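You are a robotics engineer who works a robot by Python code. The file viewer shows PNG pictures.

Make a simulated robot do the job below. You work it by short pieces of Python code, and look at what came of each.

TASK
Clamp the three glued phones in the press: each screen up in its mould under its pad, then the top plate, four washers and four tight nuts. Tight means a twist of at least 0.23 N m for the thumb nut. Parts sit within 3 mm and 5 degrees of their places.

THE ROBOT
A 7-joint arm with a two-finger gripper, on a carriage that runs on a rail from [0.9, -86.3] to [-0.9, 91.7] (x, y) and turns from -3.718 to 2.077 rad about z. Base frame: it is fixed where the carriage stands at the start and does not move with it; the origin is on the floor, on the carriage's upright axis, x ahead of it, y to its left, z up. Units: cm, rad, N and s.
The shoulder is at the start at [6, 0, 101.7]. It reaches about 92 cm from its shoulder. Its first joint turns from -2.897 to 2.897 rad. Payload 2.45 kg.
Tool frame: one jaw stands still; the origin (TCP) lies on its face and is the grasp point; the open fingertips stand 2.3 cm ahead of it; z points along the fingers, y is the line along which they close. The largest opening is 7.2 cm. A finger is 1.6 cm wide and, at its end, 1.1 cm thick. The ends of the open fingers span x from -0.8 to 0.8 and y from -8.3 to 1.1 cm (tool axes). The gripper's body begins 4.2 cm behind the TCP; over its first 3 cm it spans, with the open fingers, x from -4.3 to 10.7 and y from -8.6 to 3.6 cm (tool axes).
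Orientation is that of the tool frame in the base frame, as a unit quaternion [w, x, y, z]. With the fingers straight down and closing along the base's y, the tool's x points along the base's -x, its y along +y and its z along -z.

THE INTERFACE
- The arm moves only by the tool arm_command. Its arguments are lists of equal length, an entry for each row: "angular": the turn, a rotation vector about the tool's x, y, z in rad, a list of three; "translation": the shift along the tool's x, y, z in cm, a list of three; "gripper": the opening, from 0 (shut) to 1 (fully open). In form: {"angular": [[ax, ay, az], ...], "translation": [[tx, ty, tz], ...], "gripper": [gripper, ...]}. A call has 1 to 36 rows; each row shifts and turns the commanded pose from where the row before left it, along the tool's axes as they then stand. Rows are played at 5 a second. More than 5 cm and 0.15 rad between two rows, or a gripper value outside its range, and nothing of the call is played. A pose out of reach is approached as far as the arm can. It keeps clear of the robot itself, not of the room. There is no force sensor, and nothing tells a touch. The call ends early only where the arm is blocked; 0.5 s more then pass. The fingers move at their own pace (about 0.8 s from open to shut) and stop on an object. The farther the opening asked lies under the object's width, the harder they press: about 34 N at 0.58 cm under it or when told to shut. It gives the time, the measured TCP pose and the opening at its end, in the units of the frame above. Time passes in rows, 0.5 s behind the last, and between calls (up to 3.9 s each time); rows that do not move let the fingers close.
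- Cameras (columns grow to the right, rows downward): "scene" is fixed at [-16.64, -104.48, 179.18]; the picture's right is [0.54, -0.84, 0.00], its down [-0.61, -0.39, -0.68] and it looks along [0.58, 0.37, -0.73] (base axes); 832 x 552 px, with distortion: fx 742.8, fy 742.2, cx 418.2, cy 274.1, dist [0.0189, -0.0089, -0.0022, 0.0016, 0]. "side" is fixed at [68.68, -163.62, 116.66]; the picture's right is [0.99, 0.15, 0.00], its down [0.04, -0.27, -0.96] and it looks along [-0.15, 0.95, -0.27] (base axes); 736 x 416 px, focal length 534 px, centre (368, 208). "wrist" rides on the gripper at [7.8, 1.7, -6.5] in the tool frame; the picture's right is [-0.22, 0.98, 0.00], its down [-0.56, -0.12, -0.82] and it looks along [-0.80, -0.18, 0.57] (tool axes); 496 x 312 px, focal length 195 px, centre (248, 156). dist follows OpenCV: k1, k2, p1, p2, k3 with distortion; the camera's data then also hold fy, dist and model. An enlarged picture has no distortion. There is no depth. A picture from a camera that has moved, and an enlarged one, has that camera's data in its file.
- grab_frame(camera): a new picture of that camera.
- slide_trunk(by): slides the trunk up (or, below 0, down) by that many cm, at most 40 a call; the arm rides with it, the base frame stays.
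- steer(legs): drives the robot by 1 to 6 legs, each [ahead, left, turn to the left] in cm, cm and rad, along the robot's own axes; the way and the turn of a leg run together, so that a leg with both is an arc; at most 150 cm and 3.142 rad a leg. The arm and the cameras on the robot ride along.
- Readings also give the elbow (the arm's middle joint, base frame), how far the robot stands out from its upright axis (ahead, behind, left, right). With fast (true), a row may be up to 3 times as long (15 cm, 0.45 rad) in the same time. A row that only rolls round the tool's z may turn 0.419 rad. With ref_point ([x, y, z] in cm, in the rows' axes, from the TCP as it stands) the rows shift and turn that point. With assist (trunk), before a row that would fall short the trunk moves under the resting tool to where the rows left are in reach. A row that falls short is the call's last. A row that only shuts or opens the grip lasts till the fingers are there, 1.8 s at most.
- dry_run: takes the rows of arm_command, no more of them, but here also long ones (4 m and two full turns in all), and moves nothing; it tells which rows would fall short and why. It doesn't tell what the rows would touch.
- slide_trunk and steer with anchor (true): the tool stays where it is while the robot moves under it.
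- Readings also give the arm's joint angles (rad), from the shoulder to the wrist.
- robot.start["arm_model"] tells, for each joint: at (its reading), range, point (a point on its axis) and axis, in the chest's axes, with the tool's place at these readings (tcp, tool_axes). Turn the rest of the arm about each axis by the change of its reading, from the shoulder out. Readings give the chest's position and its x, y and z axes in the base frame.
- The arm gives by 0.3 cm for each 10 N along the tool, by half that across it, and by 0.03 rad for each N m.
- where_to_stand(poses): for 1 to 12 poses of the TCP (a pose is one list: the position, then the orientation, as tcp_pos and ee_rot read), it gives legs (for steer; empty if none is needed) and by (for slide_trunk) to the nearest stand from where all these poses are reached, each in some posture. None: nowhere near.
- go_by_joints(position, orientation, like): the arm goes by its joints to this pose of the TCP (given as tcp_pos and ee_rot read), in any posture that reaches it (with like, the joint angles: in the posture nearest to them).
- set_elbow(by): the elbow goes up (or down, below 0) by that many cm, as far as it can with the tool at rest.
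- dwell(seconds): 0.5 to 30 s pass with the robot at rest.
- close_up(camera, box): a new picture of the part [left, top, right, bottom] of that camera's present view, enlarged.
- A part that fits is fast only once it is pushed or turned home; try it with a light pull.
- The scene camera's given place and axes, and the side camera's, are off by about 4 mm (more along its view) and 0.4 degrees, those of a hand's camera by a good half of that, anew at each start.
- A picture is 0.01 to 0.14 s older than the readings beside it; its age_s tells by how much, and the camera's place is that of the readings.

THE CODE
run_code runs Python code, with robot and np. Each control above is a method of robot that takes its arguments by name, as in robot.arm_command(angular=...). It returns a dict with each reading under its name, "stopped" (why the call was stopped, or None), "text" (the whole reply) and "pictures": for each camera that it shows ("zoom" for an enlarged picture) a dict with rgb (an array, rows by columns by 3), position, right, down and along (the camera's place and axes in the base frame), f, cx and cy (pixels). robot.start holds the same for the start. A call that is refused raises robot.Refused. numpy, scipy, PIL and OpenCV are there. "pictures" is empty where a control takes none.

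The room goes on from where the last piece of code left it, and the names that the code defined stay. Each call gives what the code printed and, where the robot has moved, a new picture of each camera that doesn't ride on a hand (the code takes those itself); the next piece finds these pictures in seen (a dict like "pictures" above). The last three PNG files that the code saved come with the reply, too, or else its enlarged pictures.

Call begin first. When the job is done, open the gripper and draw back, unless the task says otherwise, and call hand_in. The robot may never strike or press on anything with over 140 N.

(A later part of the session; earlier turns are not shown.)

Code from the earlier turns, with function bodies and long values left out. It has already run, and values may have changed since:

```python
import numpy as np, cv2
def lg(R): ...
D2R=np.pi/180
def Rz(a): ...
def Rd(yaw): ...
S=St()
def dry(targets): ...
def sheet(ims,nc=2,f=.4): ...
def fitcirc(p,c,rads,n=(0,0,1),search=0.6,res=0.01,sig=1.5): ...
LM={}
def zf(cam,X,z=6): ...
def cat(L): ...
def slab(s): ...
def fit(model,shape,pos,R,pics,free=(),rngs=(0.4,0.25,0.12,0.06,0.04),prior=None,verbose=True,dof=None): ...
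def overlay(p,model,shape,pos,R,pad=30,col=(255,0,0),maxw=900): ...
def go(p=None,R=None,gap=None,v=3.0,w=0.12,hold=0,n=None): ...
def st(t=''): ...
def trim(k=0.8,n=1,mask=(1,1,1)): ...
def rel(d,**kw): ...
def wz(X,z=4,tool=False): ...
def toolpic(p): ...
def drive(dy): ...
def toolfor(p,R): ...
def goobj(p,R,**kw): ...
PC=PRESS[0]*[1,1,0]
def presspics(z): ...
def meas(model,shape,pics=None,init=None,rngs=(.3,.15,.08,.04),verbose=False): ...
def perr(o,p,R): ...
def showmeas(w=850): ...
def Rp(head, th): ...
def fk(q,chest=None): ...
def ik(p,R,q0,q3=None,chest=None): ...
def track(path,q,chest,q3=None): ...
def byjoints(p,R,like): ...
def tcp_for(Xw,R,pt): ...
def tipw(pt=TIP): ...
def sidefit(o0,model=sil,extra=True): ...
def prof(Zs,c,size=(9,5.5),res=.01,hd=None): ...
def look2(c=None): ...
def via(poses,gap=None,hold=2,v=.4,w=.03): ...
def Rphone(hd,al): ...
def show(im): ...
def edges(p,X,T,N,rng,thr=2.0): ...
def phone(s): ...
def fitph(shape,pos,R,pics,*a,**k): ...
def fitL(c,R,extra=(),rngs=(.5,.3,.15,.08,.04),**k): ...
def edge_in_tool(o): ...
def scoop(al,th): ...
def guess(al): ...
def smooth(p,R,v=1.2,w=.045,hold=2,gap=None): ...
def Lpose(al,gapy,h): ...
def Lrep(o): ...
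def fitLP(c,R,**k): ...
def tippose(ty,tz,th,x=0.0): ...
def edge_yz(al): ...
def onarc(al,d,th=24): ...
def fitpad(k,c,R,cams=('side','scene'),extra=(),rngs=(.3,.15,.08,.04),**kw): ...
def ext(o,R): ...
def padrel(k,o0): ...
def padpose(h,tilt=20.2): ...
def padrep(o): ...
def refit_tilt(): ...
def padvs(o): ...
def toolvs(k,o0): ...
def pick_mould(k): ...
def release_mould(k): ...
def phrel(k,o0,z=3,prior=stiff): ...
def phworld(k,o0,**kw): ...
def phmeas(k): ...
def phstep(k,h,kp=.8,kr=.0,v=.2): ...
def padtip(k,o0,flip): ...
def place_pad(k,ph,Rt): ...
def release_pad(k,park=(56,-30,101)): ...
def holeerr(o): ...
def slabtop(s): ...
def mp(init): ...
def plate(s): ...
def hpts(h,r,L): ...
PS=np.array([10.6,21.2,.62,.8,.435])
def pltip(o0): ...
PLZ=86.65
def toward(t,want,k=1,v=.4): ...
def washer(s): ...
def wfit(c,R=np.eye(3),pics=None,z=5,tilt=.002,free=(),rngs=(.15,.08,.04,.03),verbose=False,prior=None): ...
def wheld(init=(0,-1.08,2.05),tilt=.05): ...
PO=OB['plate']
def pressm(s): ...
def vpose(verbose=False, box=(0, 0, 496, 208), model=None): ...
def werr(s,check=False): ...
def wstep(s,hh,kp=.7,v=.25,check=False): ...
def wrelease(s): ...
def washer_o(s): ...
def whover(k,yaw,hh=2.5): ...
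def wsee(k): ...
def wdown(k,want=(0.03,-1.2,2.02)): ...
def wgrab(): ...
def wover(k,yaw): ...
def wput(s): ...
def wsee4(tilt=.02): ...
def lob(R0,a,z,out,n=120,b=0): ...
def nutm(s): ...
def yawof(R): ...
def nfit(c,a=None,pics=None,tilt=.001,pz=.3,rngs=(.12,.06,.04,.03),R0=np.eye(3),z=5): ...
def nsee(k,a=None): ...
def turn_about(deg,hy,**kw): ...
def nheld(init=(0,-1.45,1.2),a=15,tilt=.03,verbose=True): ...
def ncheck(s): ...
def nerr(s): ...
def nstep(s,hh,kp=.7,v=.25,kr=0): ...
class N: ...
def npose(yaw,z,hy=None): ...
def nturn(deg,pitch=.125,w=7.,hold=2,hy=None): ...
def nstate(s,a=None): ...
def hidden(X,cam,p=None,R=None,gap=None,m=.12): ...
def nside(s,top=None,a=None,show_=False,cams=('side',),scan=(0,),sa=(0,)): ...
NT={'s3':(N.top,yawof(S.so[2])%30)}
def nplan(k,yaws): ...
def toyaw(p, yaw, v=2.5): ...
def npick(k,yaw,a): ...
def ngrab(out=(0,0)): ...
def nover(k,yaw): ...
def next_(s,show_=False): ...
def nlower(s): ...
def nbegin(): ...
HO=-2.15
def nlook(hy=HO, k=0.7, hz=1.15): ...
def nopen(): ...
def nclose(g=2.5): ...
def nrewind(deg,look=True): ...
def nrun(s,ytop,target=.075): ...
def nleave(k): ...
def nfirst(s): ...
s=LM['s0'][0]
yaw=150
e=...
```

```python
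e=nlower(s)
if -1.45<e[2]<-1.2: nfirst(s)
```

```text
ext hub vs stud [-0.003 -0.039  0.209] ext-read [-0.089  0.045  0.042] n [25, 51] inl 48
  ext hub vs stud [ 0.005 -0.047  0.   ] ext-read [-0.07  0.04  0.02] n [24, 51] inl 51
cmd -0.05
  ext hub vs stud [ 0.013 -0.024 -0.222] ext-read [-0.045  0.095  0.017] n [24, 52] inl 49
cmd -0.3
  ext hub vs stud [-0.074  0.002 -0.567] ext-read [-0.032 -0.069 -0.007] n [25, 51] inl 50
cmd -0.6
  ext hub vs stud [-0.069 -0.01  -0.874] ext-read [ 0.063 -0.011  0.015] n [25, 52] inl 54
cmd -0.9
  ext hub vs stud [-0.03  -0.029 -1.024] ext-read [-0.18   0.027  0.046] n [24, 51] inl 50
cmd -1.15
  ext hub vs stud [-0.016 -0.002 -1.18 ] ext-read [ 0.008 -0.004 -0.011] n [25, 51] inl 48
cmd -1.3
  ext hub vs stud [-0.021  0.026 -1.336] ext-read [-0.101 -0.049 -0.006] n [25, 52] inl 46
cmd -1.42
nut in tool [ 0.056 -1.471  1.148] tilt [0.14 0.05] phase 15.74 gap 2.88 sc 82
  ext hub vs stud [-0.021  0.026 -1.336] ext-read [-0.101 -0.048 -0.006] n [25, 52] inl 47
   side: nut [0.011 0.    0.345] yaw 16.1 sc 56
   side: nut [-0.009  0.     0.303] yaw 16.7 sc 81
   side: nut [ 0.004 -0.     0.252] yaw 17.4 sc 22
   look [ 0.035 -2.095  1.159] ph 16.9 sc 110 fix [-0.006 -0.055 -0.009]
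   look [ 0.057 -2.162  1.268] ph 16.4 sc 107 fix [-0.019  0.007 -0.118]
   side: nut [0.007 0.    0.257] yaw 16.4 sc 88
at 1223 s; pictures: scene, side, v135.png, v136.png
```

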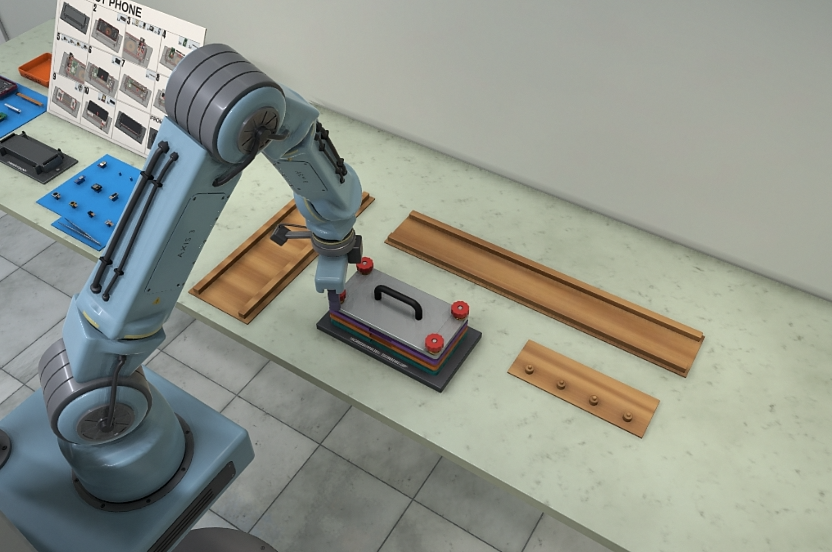

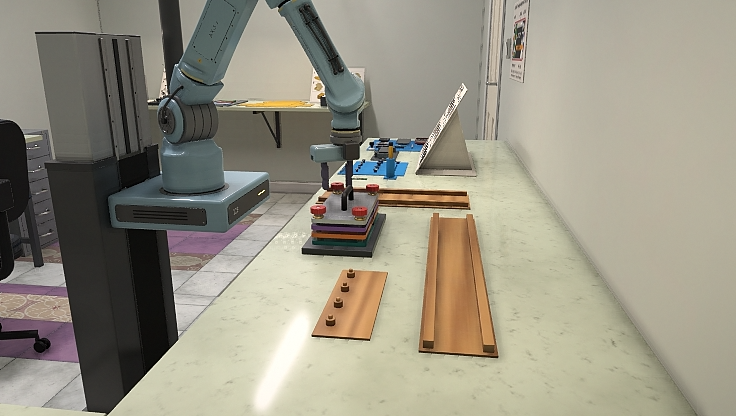

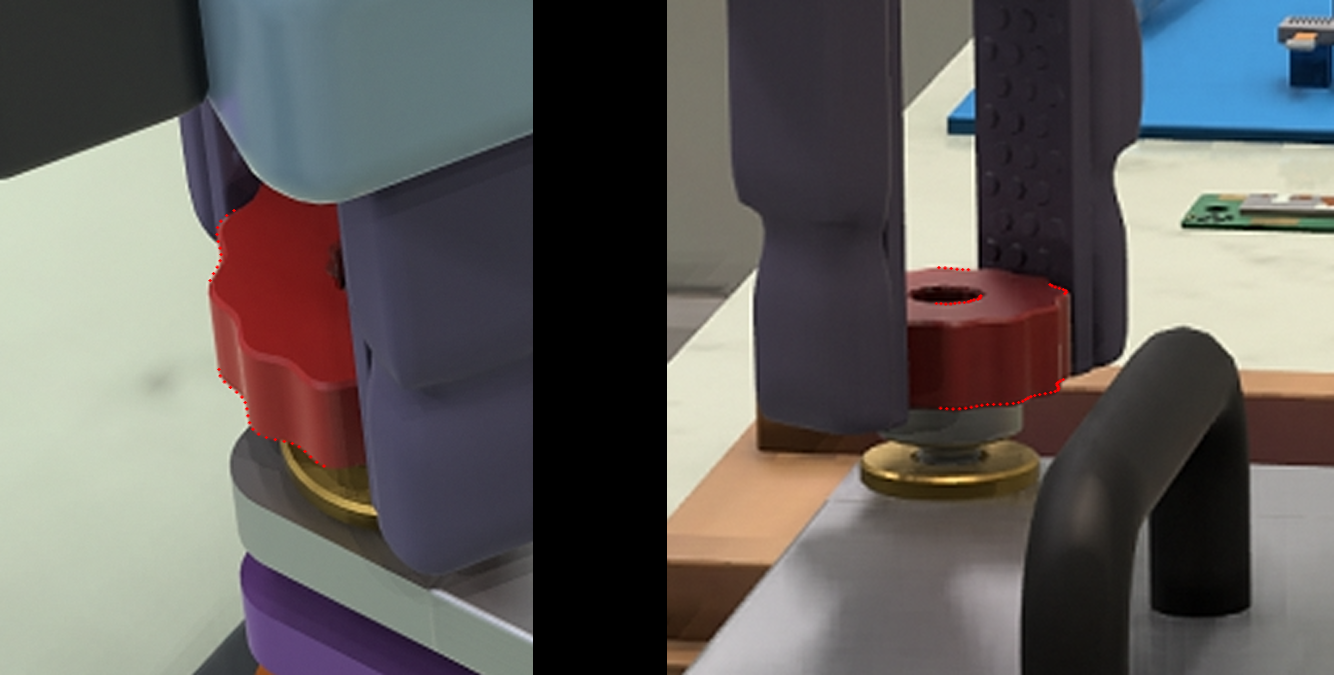

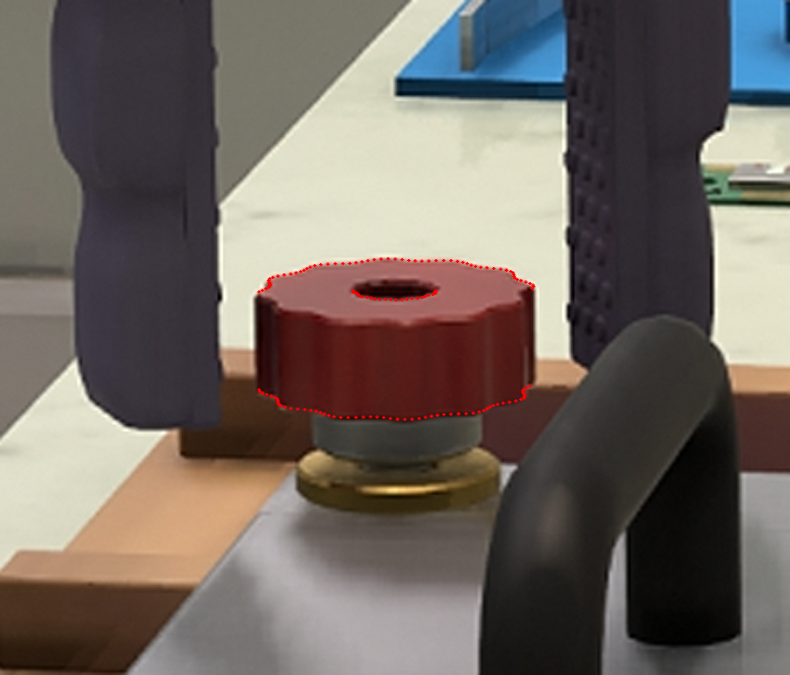

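```python
nrun(s,150)
LM['n4'][0]=LM['s0'][0]+[0,0,.08]
print(N.yaw,S.ph,NT);st()
print(S.r['text'])
```

```text
look [ 0.191 -2.127  1.115] ph 15.3 sc 103 fix [ 0.122 -0.092  0.036]
nut in tool [ 0.064 -1.467  1.128] tilt [0.14 0.4 ] phase 15.41 gap 2.87 sc 81
   look [-0.035 -2.114  1.204] ph 15.8 sc 109 fix [-0.074 -0.038 -0.053]
   look [-0.03  -2.206  1.255] ph 17.2 sc 103 fix [-0.013 -0.089 -0.104]
   side: nut [0.003 0.    0.142] yaw 17.6 sc 88
expected 0.142
   look [-0.118 -2.208  1.16 ] ph 14.8 sc 111 fix [-0.036  0.165 -0.01 ]
nut in tool [ 0.008 -1.465  1.151] tilt [-0.04 -0.14] phase 14.68 gap 2.85 sc 78
   look [ 0.157 -2.219  1.197] ph 15.8 sc 105 fix [-0.121  0.062 -0.047]
   side: nut [-0.002  0.     0.083] yaw 17.9 sc 101
expected 0.079
   side: nut [-0.003  0.     0.083] yaw 17.9 sc 101
-57.7782016905945 15.810904906526876 {'s3': (np.float64(0.07991136051737158), np.float64(14.770804734871334)), 's1': (np.float64(0.08012136876111242), np.float64(1.2521282839486432)), 's2': (np.float64(0.08207809371934616), np.float64(14.47877822471343))}
 p [ 46.34 -48.34  89.87] e [-0.093 -0.094  0.313] er [0.01  0.256 0.036] gap 4.3 q [ 0.53  0.55  0.47  2.18 -0.65  0.59  1.18] t 1265.8
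clock: 1265.8
tcp_pos: [46.34, -48.34, 89.87]
ee_rot: [-0.002, 0.483, 0.876, -0.001]
finger_gap: 4.3
joint angles: [0.531, 0.553, 0.466, 2.183, -0.654, 0.593, 1.175]
elbow: [27.94, -52.61, 134.61]
joints allow a turn about the tool's z of: [4.712, -4.538]
trunk travel left (down, up): [-50.3, 8.7]
robot x, y, heading: [0.27, -41.81, -0.002]
stands out: [52.0, 22.8, 154.5, 65.8]
chest position: [0.33, -41.64, 101.92]
chest axes: [[1.0, -0.0041, 0.0], [0.0041, 1.0, 0.0], [0.0, 0.0, 1.0]]
at 1266 s; pictures: scene, side, v137.png
```

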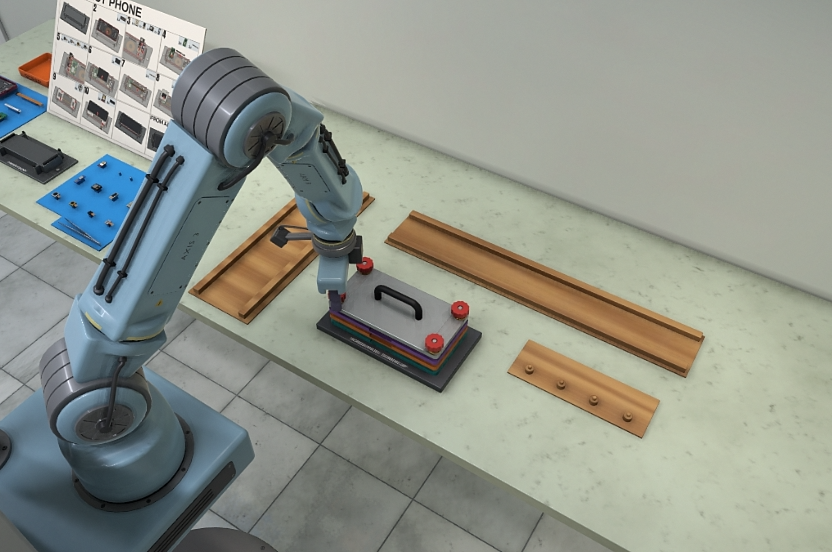

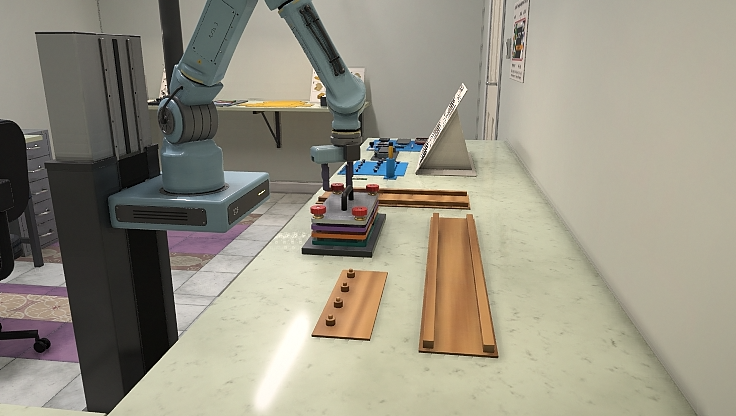

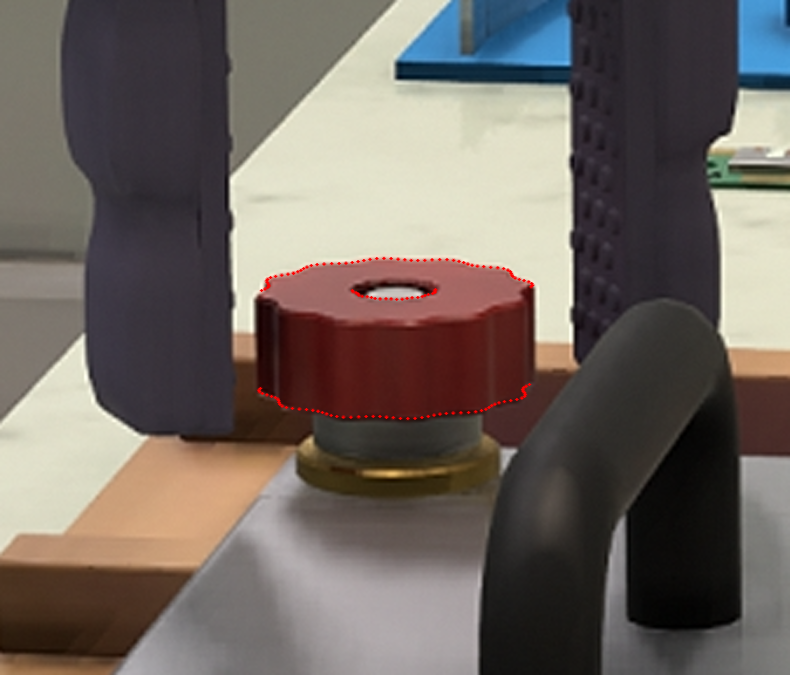

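```python
LOG={}
def nprobe(s,k):
    vp,vR=vpose();o,h=nheld(S.h[0],S.ph,verbose=False,tilt=.002)
    lag=lg(vR@S.cR.T)[2]/D2R;rd=lg(S.R@S.cR.T)[2]/D2R
    N.phu+=(S.ph-N.phu+15)%30-15;ny=N.yaw+lag+N.phu
    LOG.setdefault(k,[]).append((N.yaw,lag,rd,N.phu,ny,S.gap,S.g*7.22))
    print('yaw %.1f lag %.2f read %.2f phase %.2f nut %.2f'%(N.yaw,lag,rd,N.phu,ny),'top %.3f'%((vp+vR@h-s)[2]),'h',h,'gap',S.gap,'sc',S.sc);return lag,N.phu
def nsetup(y0,g):
    y0+=(S.ph-(y0-N.yaw)-15+15)%30-15
    nrewind(y0-N.yaw);nclose(g);o,h=nheld(S.h[0],S.ph);N.phu=S.ph
nsetup(120,2.8)
nturn(90);p0=nprobe(s,'s0')[1]
for i in range(12):
    nturn(15,w=5);lag,ph=nprobe(s,'s0')
    if abs(ph-p0)>2.5: break
nside(s,.02,scan=(-.03,0,.03),show_=True)
```

```text
look [ 0.091 -2.153  1.187] ph 14.8 sc 109 fix [ 0.03  -0.041 -0.037]
nut in tool [ 0.091 -1.494  1.181] tilt [-0.08  0.25] phase 14.82 gap 2.91 sc 82
yaw 33.0 lag 0.22 read -0.04 phase 23.86 nut 57.11 top 0.423 h [ 0.414 -1.334  0.832] gap 2.91 sc 21
yaw 18.0 lag -0.08 read -0.09 phase 29.03 nut 46.99 top 0.502 h [ 0.512 -1.271  0.736] gap 2.91 sc 25
   side: nut [-0.02  -0.     0.038] yaw 11.4 sc 23
at 1278 s; pictures: scene, side, v138.png
```

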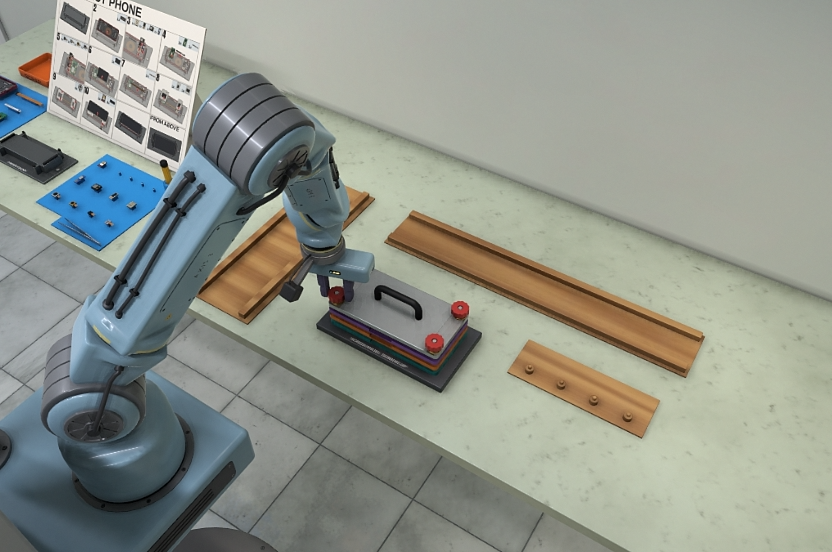

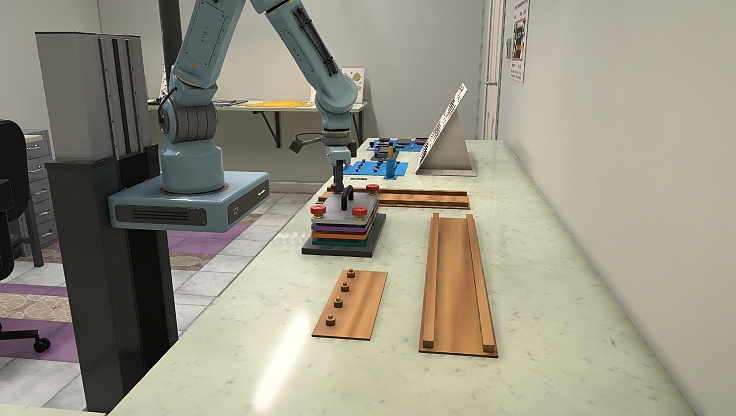

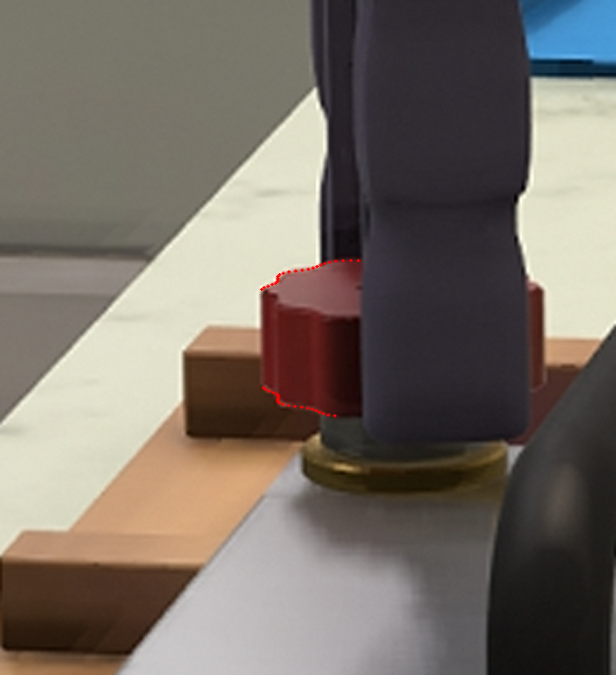

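```python
def nfind(hy=-1.48,show_=False):
    R0=S.R@Rd(0).T;Z=wz((.05,hy,1.6),5,True);best=None
    X,sc,vis=fitcirc(toolpic(Z),np.array([.05,hy,1.2]),[.44],(0,0,1),.5)
    for c in ([X,np.array([.05,hy,1.2])]):
        o=nfit(S.p+S.R@c,None,pics=[Z],R0=R0,rngs=(.15,.08,.04,.03),pz=.3)
        if best is None or S.sc>best[0]: best=(S.sc,o)
        if S.sc>70: break
    S.sc,o=best;S.no=o;h=S.R.T@(o[1]-S.p);S.ph=yawof(R0.T@o[2])%30
    if show_: show(overlay(Z,nutm,*o,pad=80))
    return o,h
o,h=nfind(show_=True);print(h,S.ph,S.sc)
```

```text
[ 0.224 -1.507  1.226] 22.101169935826995 80
at 1278 s; pictures: v139.png
```

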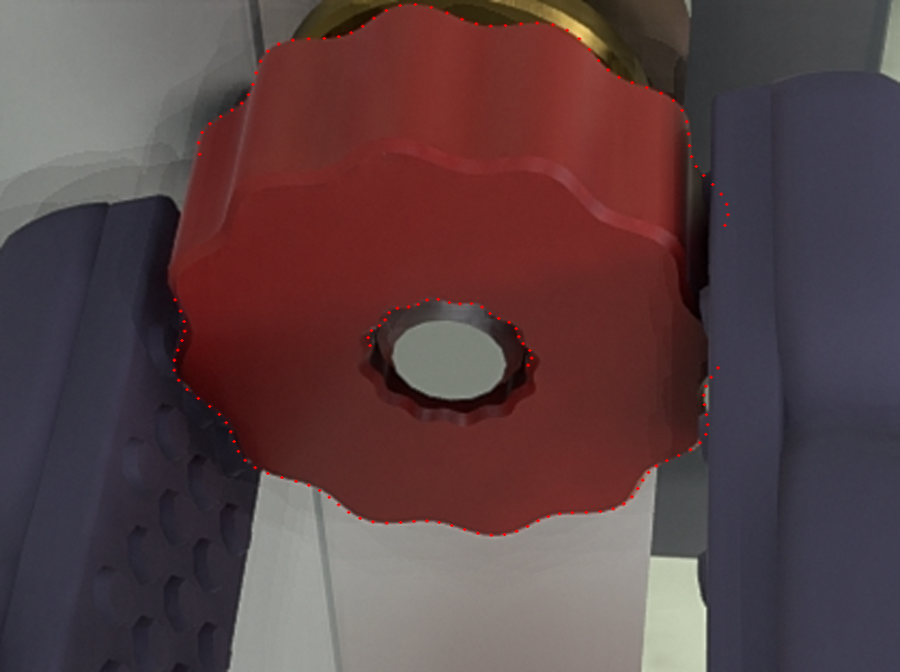

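```python
def nprobe(s,k):
    vp,vR=vpose();o,h=nheld(N.h,S.ph,verbose=False,tilt=.002)
    if S.sc<65: o,h=nfind()
    N.h=h;lag=lg(vR@S.cR.T)[2]/D2R;rd=lg(S.R@S.cR.T)[2]/D2R
    N.phu+=(S.ph-N.phu+15)%30-15;ny=N.yaw+lag+N.phu;N.vtop=(vp+vR@h-s)[2]
    LOG.setdefault(k,[]).append((N.yaw,lag,rd,N.phu,ny,S.gap,S.g*7.22))
    print('yaw %.1f lag %.2f read %.2f phase %.2f nut %.2f'%(N.yaw,lag,rd,N.phu,ny),'top %.3f'%N.vtop,'plate dz/tilt',np.round(lg(S.po[2]@PO[2].T)[:2]/D2R,2),'h',h,'gap',S.gap,'sc',S.sc);return lag,N.phu
def nsetup(y0,g):
    y0+=(S.ph-(y0-N.yaw)-15+15)%30-15
    nrewind(y0-N.yaw);nclose(g);o,N.h=nheld((.05,-1.47,1.17),S.ph);N.phu=S.ph
N.top=.04;nopen();LOG={}
nsetup(30,2.62)
p0=nprobe(s,'s0')[1]
for i in range(14):
    nturn(10,w=5);lag,ph=nprobe(s,'s0')
    if abs(ph-p0)>2.5: break
nside(s,.01,scan=(-.03,0,.03),show_=True)
```

```text
look [ 0.158 -2.233  1.229] ph 22.1 sc 103 fix [-0.086 -0.116 -0.078]
   look [ 0.139 -2.191  1.167] ph 14.6 sc 108 fix [-0.072 -0.079 -0.017]
nut in tool [ 0.046 -1.475  1.168] tilt [0.06 0.41] phase 14.91 gap 2.88 sc 81
yaw 25.1 lag 0.25 read 0.15 phase 15.09 nut 40.48 top -0.002 plate dz/tilt [-0.15  0.13] h [ 0.05  -1.474  1.162] gap 2.88 sc 79
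yaw 15.1 lag 0.08 read 0.14 phase 15.17 nut 30.39 top -0.010 plate dz/tilt [0.09 0.18] h [ 0.052 -1.473  1.159] gap 2.88 sc 80
yaw 5.1 lag 0.04 read 0.13 phase 15.23 nut 20.41 top -0.041 plate dz/tilt [0.03 0.51] h [ 0.042 -1.475  1.167] gap 2.88 sc 80
yaw -4.9 lag -0.20 read 0.04 phase 15.28 nut 10.22 top -0.081 plate dz/tilt [ 0.19 -0.22] h [ 0.043 -1.478  1.168] gap 2.88 sc 79
yaw -14.9 lag -0.07 read 0.15 phase 15.53 nut 0.60 top 0.048 plate dz/tilt [-0.11 -0.04] h [ 0.047 -1.474  1.173] gap 2.88 sc 80
yaw -24.9 lag -0.20 read -0.10 phase 15.51 nut -9.54 top -0.013 plate dz/tilt [ 0.1  -0.09] h [ 0.057 -1.468  1.164] gap 2.88 sc 81
yaw -34.9 lag 0.20 read 0.31 phase 15.74 nut -18.92 top -0.032 plate dz/tilt [0.14 0.17] h [ 0.048 -1.475  1.176] gap 2.88 sc 78
yaw -44.9 lag 0.41 read 0.30 phase 15.95 nut -28.49 top -0.042 plate dz/tilt [-0.17  0.27] h [ 0.056 -1.47   1.167] gap 2.88 sc 78
yaw -54.9 lag 0.25 read 0.09 phase 16.02 nut -38.58 top -0.049 plate dz/tilt [-0.1   0.28] h [ 0.057 -1.469  1.169] gap 2.88 sc 81
yaw -64.9 lag 0.34 read 0.18 phase 16.01 nut -48.51 top -0.035 plate dz/tilt [-0.02  0.2 ] h [ 0.055 -1.475  1.173] gap 2.88 sc 79
yaw -74.9 lag 0.25 read -0.03 phase 16.01 nut -58.61 top -0.051 plate dz/tilt [-0.1   0.36] h [ 0.057 -1.476  1.172] gap 2.88 sc 79
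yaw -84.9 lag 0.08 read 0.12 phase 15.99 nut -68.79 top -0.012 plate dz/tilt [ 0.1  -0.04] h [ 0.061 -1.473  1.169] gap 2.88 sc 79
yaw -94.9 lag -0.01 read -0.09 phase 16.15 nut -78.72 top -0.009 plate dz/tilt [-0.08  0.12] h [ 0.067 -1.473  1.166] gap 2.88 sc 80
yaw -104.9 lag 0.22 read 0.22 phase 16.79 nut -87.85 top -0.013 plate dz/tilt [-0.04  0.07] h [ 0.073 -1.476  1.177] gap 2.88 sc 77
yaw -114.9 lag 0.03 read 0.11 phase 17.02 nut -97.80 top -0.019 plate dz/tilt [-0.06 -0.12] h [ 0.067 -1.482  1.19 ] gap 2.88 sc 81
   side: nut [-0.005  0.     0.005] yaw 20.0 sc 64
at 1298 s; pictures: scene, side, v140.png
```

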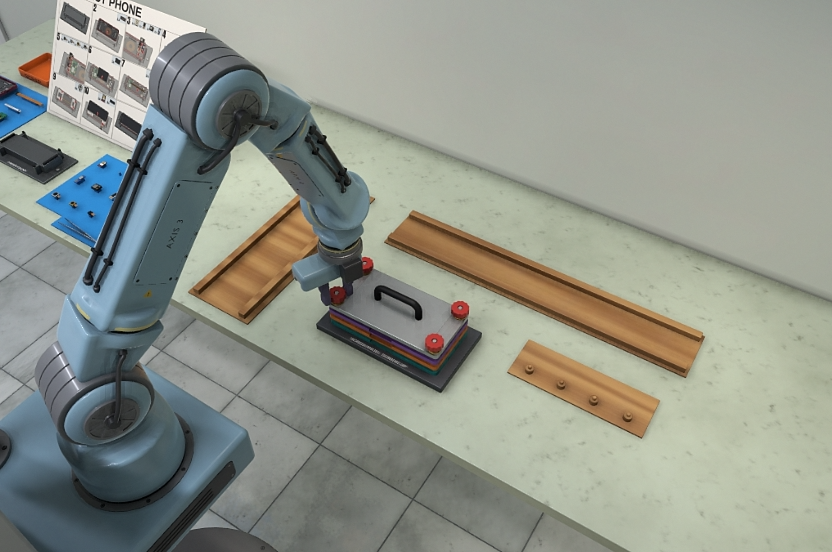

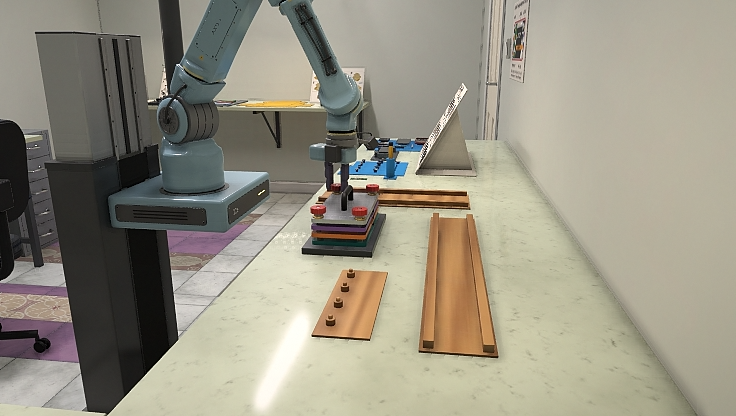

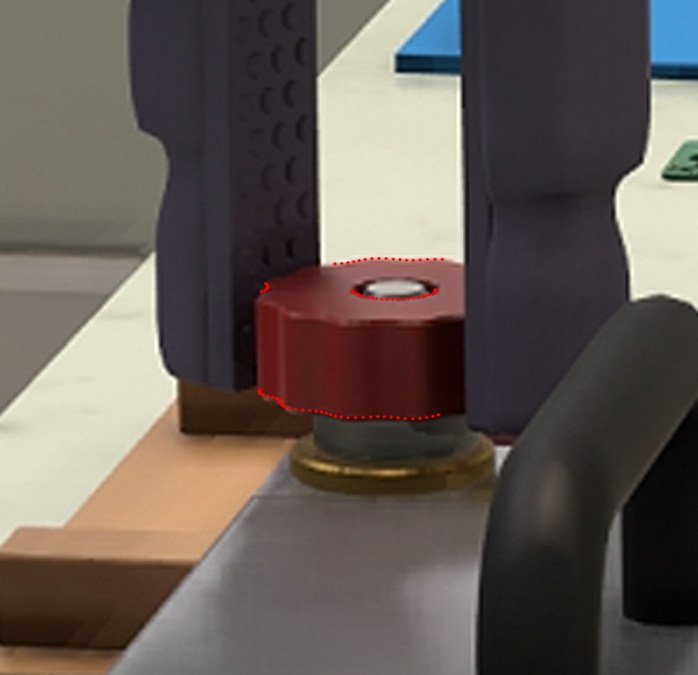

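```python
def nup(k,top):
    global s
    nopen();N.top=nside(s,top);NT[k]=(N.top,(N.yaw+S.ph)%30)
    rel((0,0,2.2),v=.6);rel((0,0,3.3),v=1.5,hold=2)
    S.off=S.cp-S.p;S.tp=S.p.copy();S.tR=Rd(N.yaw)
def ngoto(k,y0):
    global s
    s=LM[k][0];N.top,a=NT[k];y0+=(a-y0-15+15)%30-15;N.hx=.04
    p=s+[0,0,N.top+1.15]-Rd(y0)@np.array([N.hx,HO,0])
    toyaw(p+[0,0,5.5],y0,v=2);go(p+[0,0,1.6],v=.8,hold=2)
    S.ph=15;o=nfit(s+[0,0,N.top],a,rngs=(.3,.15,.08,.04,.03));h=S.R.T@(o[1]-S.p);print(k,'above',h,S.sc)
    if S.sc<60: raise RuntimeError('no nut')
    toward(h,np.array([N.hx,HO,1.15]),v=.35)
    c=S.cp+S.cR@np.array([N.hx,HO,0]);N.c=c[:2].copy();N.z=S.cp[2];S.off=np.zeros(3);S.offR=np.eye(3);nlook(k=.6)
def nsteps(k,n,d=10,lim=2.5):
    p0=nprobe(s,k)[1]
    for i in range(n):
        nturn(d,w=5);lag,ph=nprobe(s,k)
        if abs(ph-p0)>lim: print('slips');break
nup('s0',0.)
ngoto('s2',150);nclose(2.6);o,N.h=nheld((.05,-1.47,1.17),S.ph);N.phu=S.ph
nturn(170);nsteps('s2',4,15)
nside(s,.0,scan=(-.03,0,.03),show_=True)
```

```text
look [ 0.224 -2.275  1.168] ph 17.2 sc 106 fix [-0.037  0.219 -0.019]
   side: nut [-0.004 -0.    -0.003] yaw 20.5 sc 68
s2 above [ 0.054 -2.119  2.764] 114
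   look [-0.093 -2.13   1.187] ph 15.2 sc 114 fix [-0.125  0.05  -0.038]
nut in tool [ 0.05  -1.465  1.186] tilt [-0.09  0.3 ] phase 14.95 gap 2.88 sc 84
yaw -20.5 lag 0.09 read 0.24 phase 15.25 nut -5.18 top -0.056 plate dz/tilt [-0.32 -0.02] h [ 0.041 -1.472  1.197] gap 2.88 sc 81
yaw -35.5 lag -0.14 read -0.01 phase 15.17 nut -20.49 top -0.009 plate dz/tilt [-0.21 -0.15] h [ 0.046 -1.47   1.192] gap 2.88 sc 79
yaw -50.5 lag 0.16 read 0.21 phase 15.35 nut -35.01 top -0.012 plate dz/tilt [0.09 0.07] h [ 0.041 -1.473  1.198] gap 2.88 sc 79
yaw -65.5 lag 0.12 read 0.11 phase 15.29 nut -50.12 top -0.014 plate dz/tilt [ 0.08 -0.04] h [ 0.043 -1.473  1.197] gap 2.88 sc 78
yaw -80.5 lag 0.25 read 0.18 phase 15.45 nut -64.82 top -0.044 plate dz/tilt [ 0.03 -0.02] h [ 0.032 -1.479  1.213] gap 2.88 sc 80
   side: nut [ 0.006 -0.     0.005] yaw 25.4 sc 91
at 1331 s; pictures: scene, side, v141.png
```

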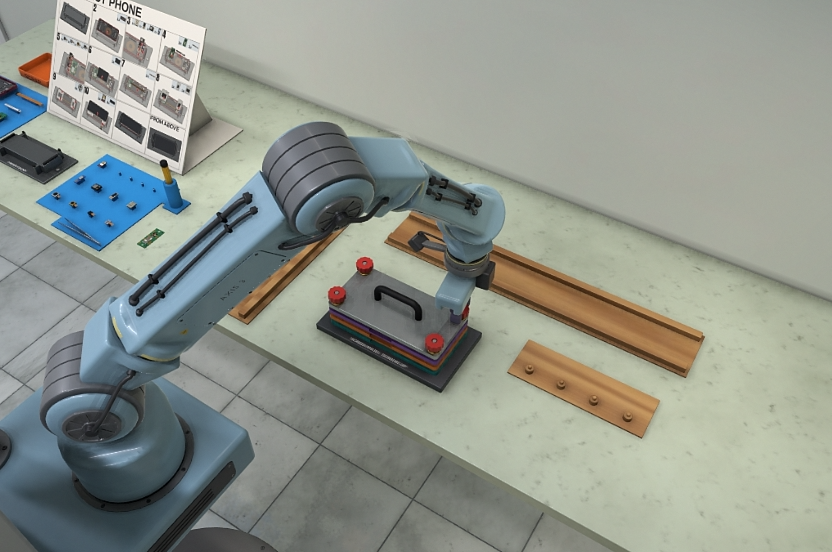

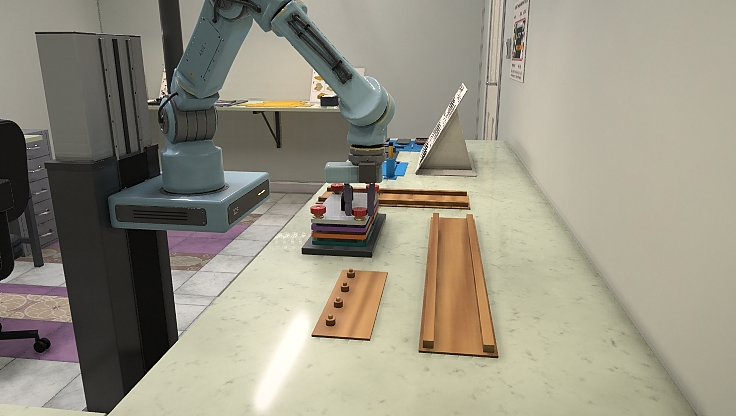

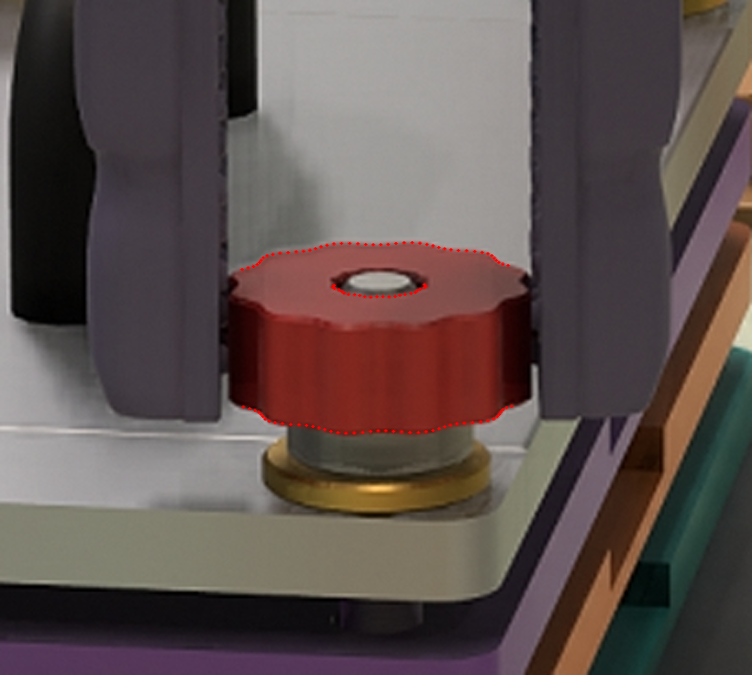

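```python
nup('s2',0.)
for k,y0 in(('s1',135),('s3',150)):
    ngoto(k,y0);nclose(2.6);o,N.h=nheld((.05,-1.47,1.17),S.ph);N.phu=S.ph
    nturn(170);nsteps(k,4,15)
    if k=='s1': nup(k,0.)
nside(s,.0,scan=(-.03,0,.03),show_=True)
print(NT)
```

```text
look [ 0.092 -2.265  1.222] ph 15.5 sc 104 fix [-0.123  0.031 -0.072]
   side: nut [ 0.007 -0.     0.004] yaw 25.3 sc 99
s1 above [ 0.06  -2.149  2.686] 118
   look [ 0.068 -2.122  1.216] ph 15.6 sc 107 fix [ 0.001 -0.039 -0.066]
nut in tool [-0.001 -1.475  1.172] tilt [-0.07 -0.08] phase 15.59 gap 2.88 sc 81
yaw -33.7 lag -0.03 read -0.19 phase 15.85 nut -17.92 top 0.009 plate dz/tilt [-0.02  0.18] h [ 0.007 -1.477  1.175] gap 2.88 sc 83
yaw -48.7 lag -0.01 read -0.18 phase 15.91 nut -32.85 top 0.003 plate dz/tilt [0.04 0.08] h [ 0.006 -1.477  1.179] gap 2.88 sc 81
yaw -63.7 lag -0.03 read -0.26 phase 16.11 nut -47.67 top 0.025 plate dz/tilt [0.4  0.16] h [ 0.017 -1.475  1.17 ] gap 2.88 sc 83
yaw -78.7 lag -0.04 read 0.03 phase 15.99 nut -62.79 top -0.032 plate dz/tilt [ 0.06 -0.1 ] h [ 0.013 -1.483  1.179] gap 2.88 sc 79
yaw -93.7 lag -0.04 read -0.06 phase 16.16 nut -77.64 top -0.014 plate dz/tilt [ 0.1  -0.12] h [ 0.023 -1.479  1.175] gap 2.88 sc 80
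   look [ 0.246 -2.228  1.189] ph 16.1 sc 103 fix [-0.063  0.211 -0.038]
   side: nut [-0.002  0.     0.005] yaw 13.3 sc 89
s3 above [-0.001 -2.027  2.738] 118
   look [ 0.025 -2.091  1.108] ph 15.0 sc 113 fix [-0.042 -0.044  0.042]
nut in tool [ 0.005 -1.469  1.125] tilt [0.19 0.31] phase 14.81 gap 2.86 sc 84
yaw -20.2 lag 0.14 read -0.28 phase 15.20 nut -4.89 top -0.137 plate dz/tilt [-0.08  0.55] h [ 0.005 -1.476  1.143] gap 2.86 sc 83
yaw -35.2 lag 0.08 read -0.30 phase 15.32 nut -19.83 top -0.108 plate dz/tilt [-0.56  0.46] h [ 0.012 -1.478  1.145] gap 2.86 sc 83
yaw -50.2 lag -0.12 read -0.08 phase 15.43 nut -34.92 top -0.018 plate dz/tilt [-0.44  0.14] h [ 0.013 -1.481  1.15 ] gap 2.86 sc 83
yaw -65.2 lag -0.18 read -0.12 phase 16.00 nut -49.41 top -0.011 plate dz/tilt [-0.26 -0.09] h [ 0.035 -1.479  1.15 ] gap 2.86 sc 81
yaw -80.2 lag -0.01 read 0.05 phase 16.30 nut -63.93 top -0.029 plate dz/tilt [0.24 0.03] h [ 0.035 -1.482  1.158] gap 2.86 sc 77
   side: nut [-0.006 -0.     0.001] yaw 26.0 sc 79
{'s3': (np.float64(0.07991136051737158), np.float64(14.770804734871334)), 's1': (np.float64(0.004541506409196927), np.float64(12.382621285680258)), 's2': (np.float64(0.003812965521930778), np.float64(25.00235358789223)), 's0': (np.float64(-0.0026459491940755697), np.float64(22.38930861146764))}
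at 1394 s; pictures: scene, side, v142.png
```

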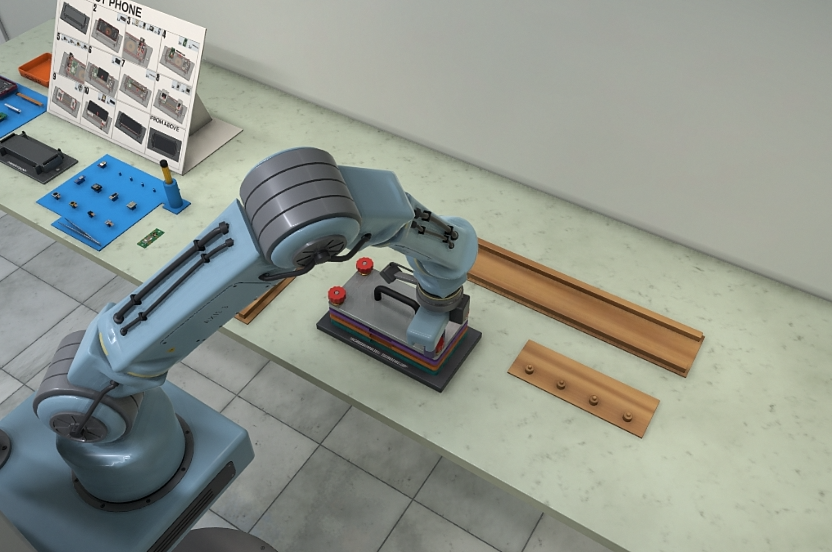

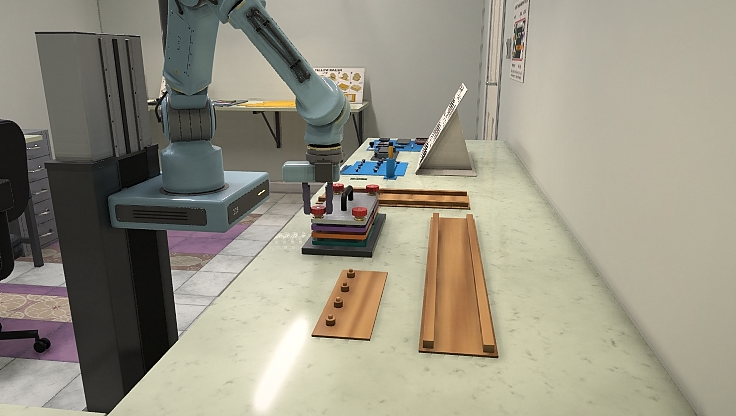

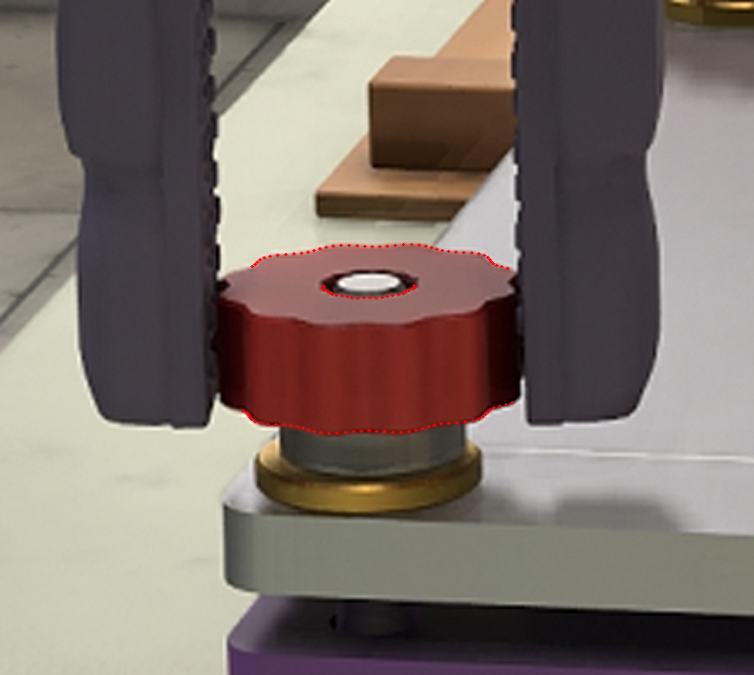

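```python
def platepose():
    Ps=presspics(PLZ);o=fit(lambda sh:slab(sh),PS[:4],PO[1],PO[2],Ps,rngs=(.1,.06,.04),verbose=False)
    print('plate',o[1]-PO[1],'rot',lg(o[2]@PO[2].T)/D2R);return o
N.top=0.;nopen();platepose();nsetup(90,2.55)
nsteps('s3',8,8);platepose()
nside(s,-.02,scan=(-.03,0,.03),show_=True)
```

```text
look [ 0.185 -2.151  1.238] ph 16.3 sc 105 fix [-0.026  0.142 -0.088]
plate [-0.047 -0.035 -0.067] rot [-0.009 -0.01  -0.078]
   look [ 0.078 -2.133  1.205] ph 14.5 sc 107 fix [-0.009 -0.041 -0.055]
nut in tool [-0.015 -1.469  1.108] tilt [-0.07  0.27] phase 14.33 gap 2.87 sc 81
yaw 101.1 lag -0.24 read 0.08 phase 14.51 nut 115.39 top -0.150 plate dz/tilt [-0.23  0.78] h [-0.015 -1.47   1.108] gap 2.87 sc 80
yaw 93.1 lag -0.14 read 0.21 phase 14.52 nut 107.49 top -0.163 plate dz/tilt [-0.32  0.84] h [-0.015 -1.472  1.109] gap 2.87 sc 79
yaw 85.1 lag 0.29 read 0.26 phase 14.57 nut 99.97 top -0.099 plate dz/tilt [-0.33  0.4 ] h [-0.017 -1.47   1.11 ] gap 2.87 sc 78
yaw 77.1 lag 0.38 read 0.38 phase 14.63 nut 92.12 top -0.144 plate dz/tilt [-0.08  0.4 ] h [-0.015 -1.466  1.109] gap 2.87 sc 76
yaw 69.1 lag 0.26 read 0.27 phase 14.79 nut 84.16 top -0.122 plate dz/tilt [-0.34  0.39] h [-0.011 -1.464  1.104] gap 2.87 sc 76
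yaw 61.1 lag 0.50 read 0.32 phase 14.72 nut 76.34 top -0.125 plate dz/tilt [-0.32  0.64] h [-0.015 -1.466  1.111] gap 2.87 sc 74
yaw 53.1 lag 0.56 read 0.37 phase 14.76 nut 68.44 top -0.260 plate dz/tilt [-0.05  0.01] h [-0.015 -1.465  1.112] gap 2.87 sc 76
yaw 45.1 lag 0.40 read 0.06 phase 15.10 nut 60.61 top -0.211 plate dz/tilt [-0.45  0.72] h [-0.025 -1.47   1.129] gap 2.87 sc 78
yaw 37.1 lag 0.66 read -0.03 phase 15.35 nut 53.13 top -0.278 plate dz/tilt [-0.7  -0.04] h [-0.013 -1.465  1.13 ] gap 2.87 sc 82
plate [-0.043 -0.035 -0.072] rot [ 0.032 -0.091 -0.095]
   side: nut [-0.02 -0.   -0.03] yaw 23.4 sc 28
at 1412 s; pictures: scene, side, v143.png
```

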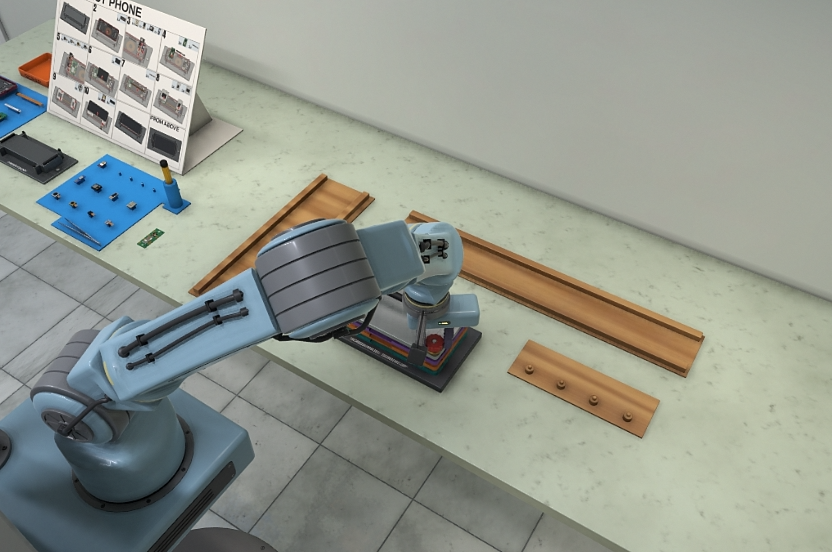

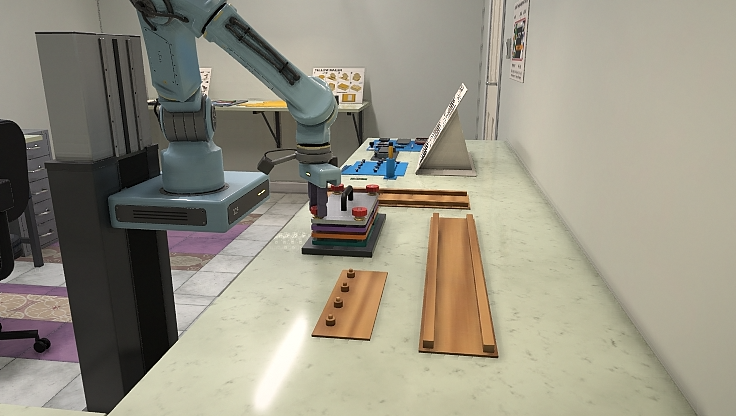

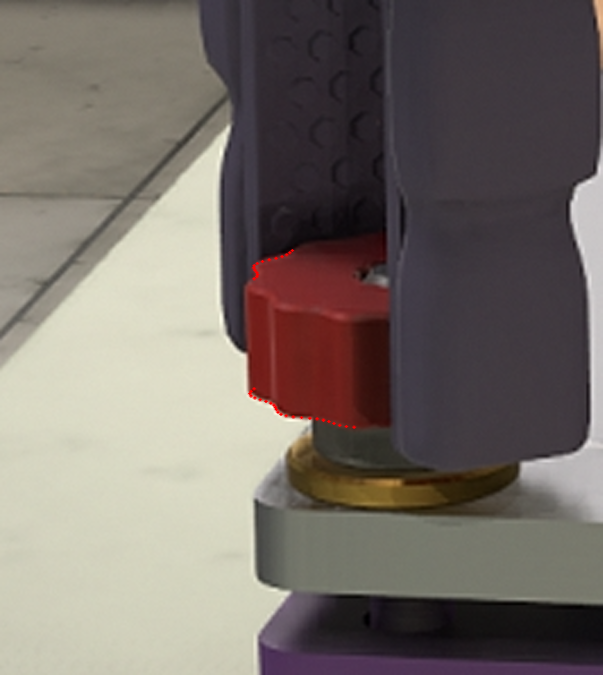

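```python
nup('s3',-.02)
toyaw((56,-40,101),-60)
o=meas(plate,PS,init=(PO[1],PO[2]),rngs=(.15,.08,.04),verbose=True);print(o[1]-PO[1])
Z1=zf('side',PC+[0,-10,85.5],9);Z2=zf('scene',LM['s3'][0]-[0,0,2],10)
ims=[]
for k in('s3','s2','s0','s1'):
    ims.append(overlay(zf('side',LM[k][0]-[0,0,1.5],12),lambda sh:cat([slab(sh)]),PS[:4],PO[1],PO[2],pad=400)) if False else None
show(overlay(Z1,plate,PS,PO[1],PO[2],pad=300,maxw=1800));show(sheet([overlay(p,plate,*o) for p in S.pics],2,1))
print(NT)
```

```text
look [-0.02  -2.026  1.223] ph 15.2 sc 111 fix [-0.027  0.135 -0.074]
   side: nut [-0.019 -0.    -0.02 ] yaw 22.8 sc 48
fit pos [ 48.537 -58.778  86.585] yaw 0.59 tilt deg [ 0.033 -0.095] shape  n [140, 146] inl 0.62
[-0.054 -0.038 -0.063]
{'s3': (np.float64(-0.020143542717491414), np.float64(22.337394007745715)), 's1': (np.float64(0.004541506409196927), np.float64(12.382621285680258)), 's2': (np.float64(0.003812965521930778), np.float64(25.00235358789223)), 's0': (np.float64(-0.0026459491940755697), np.float64(22.38930861146764))}
at 1422 s; pictures: scene, side, v144.png, v145.png
```

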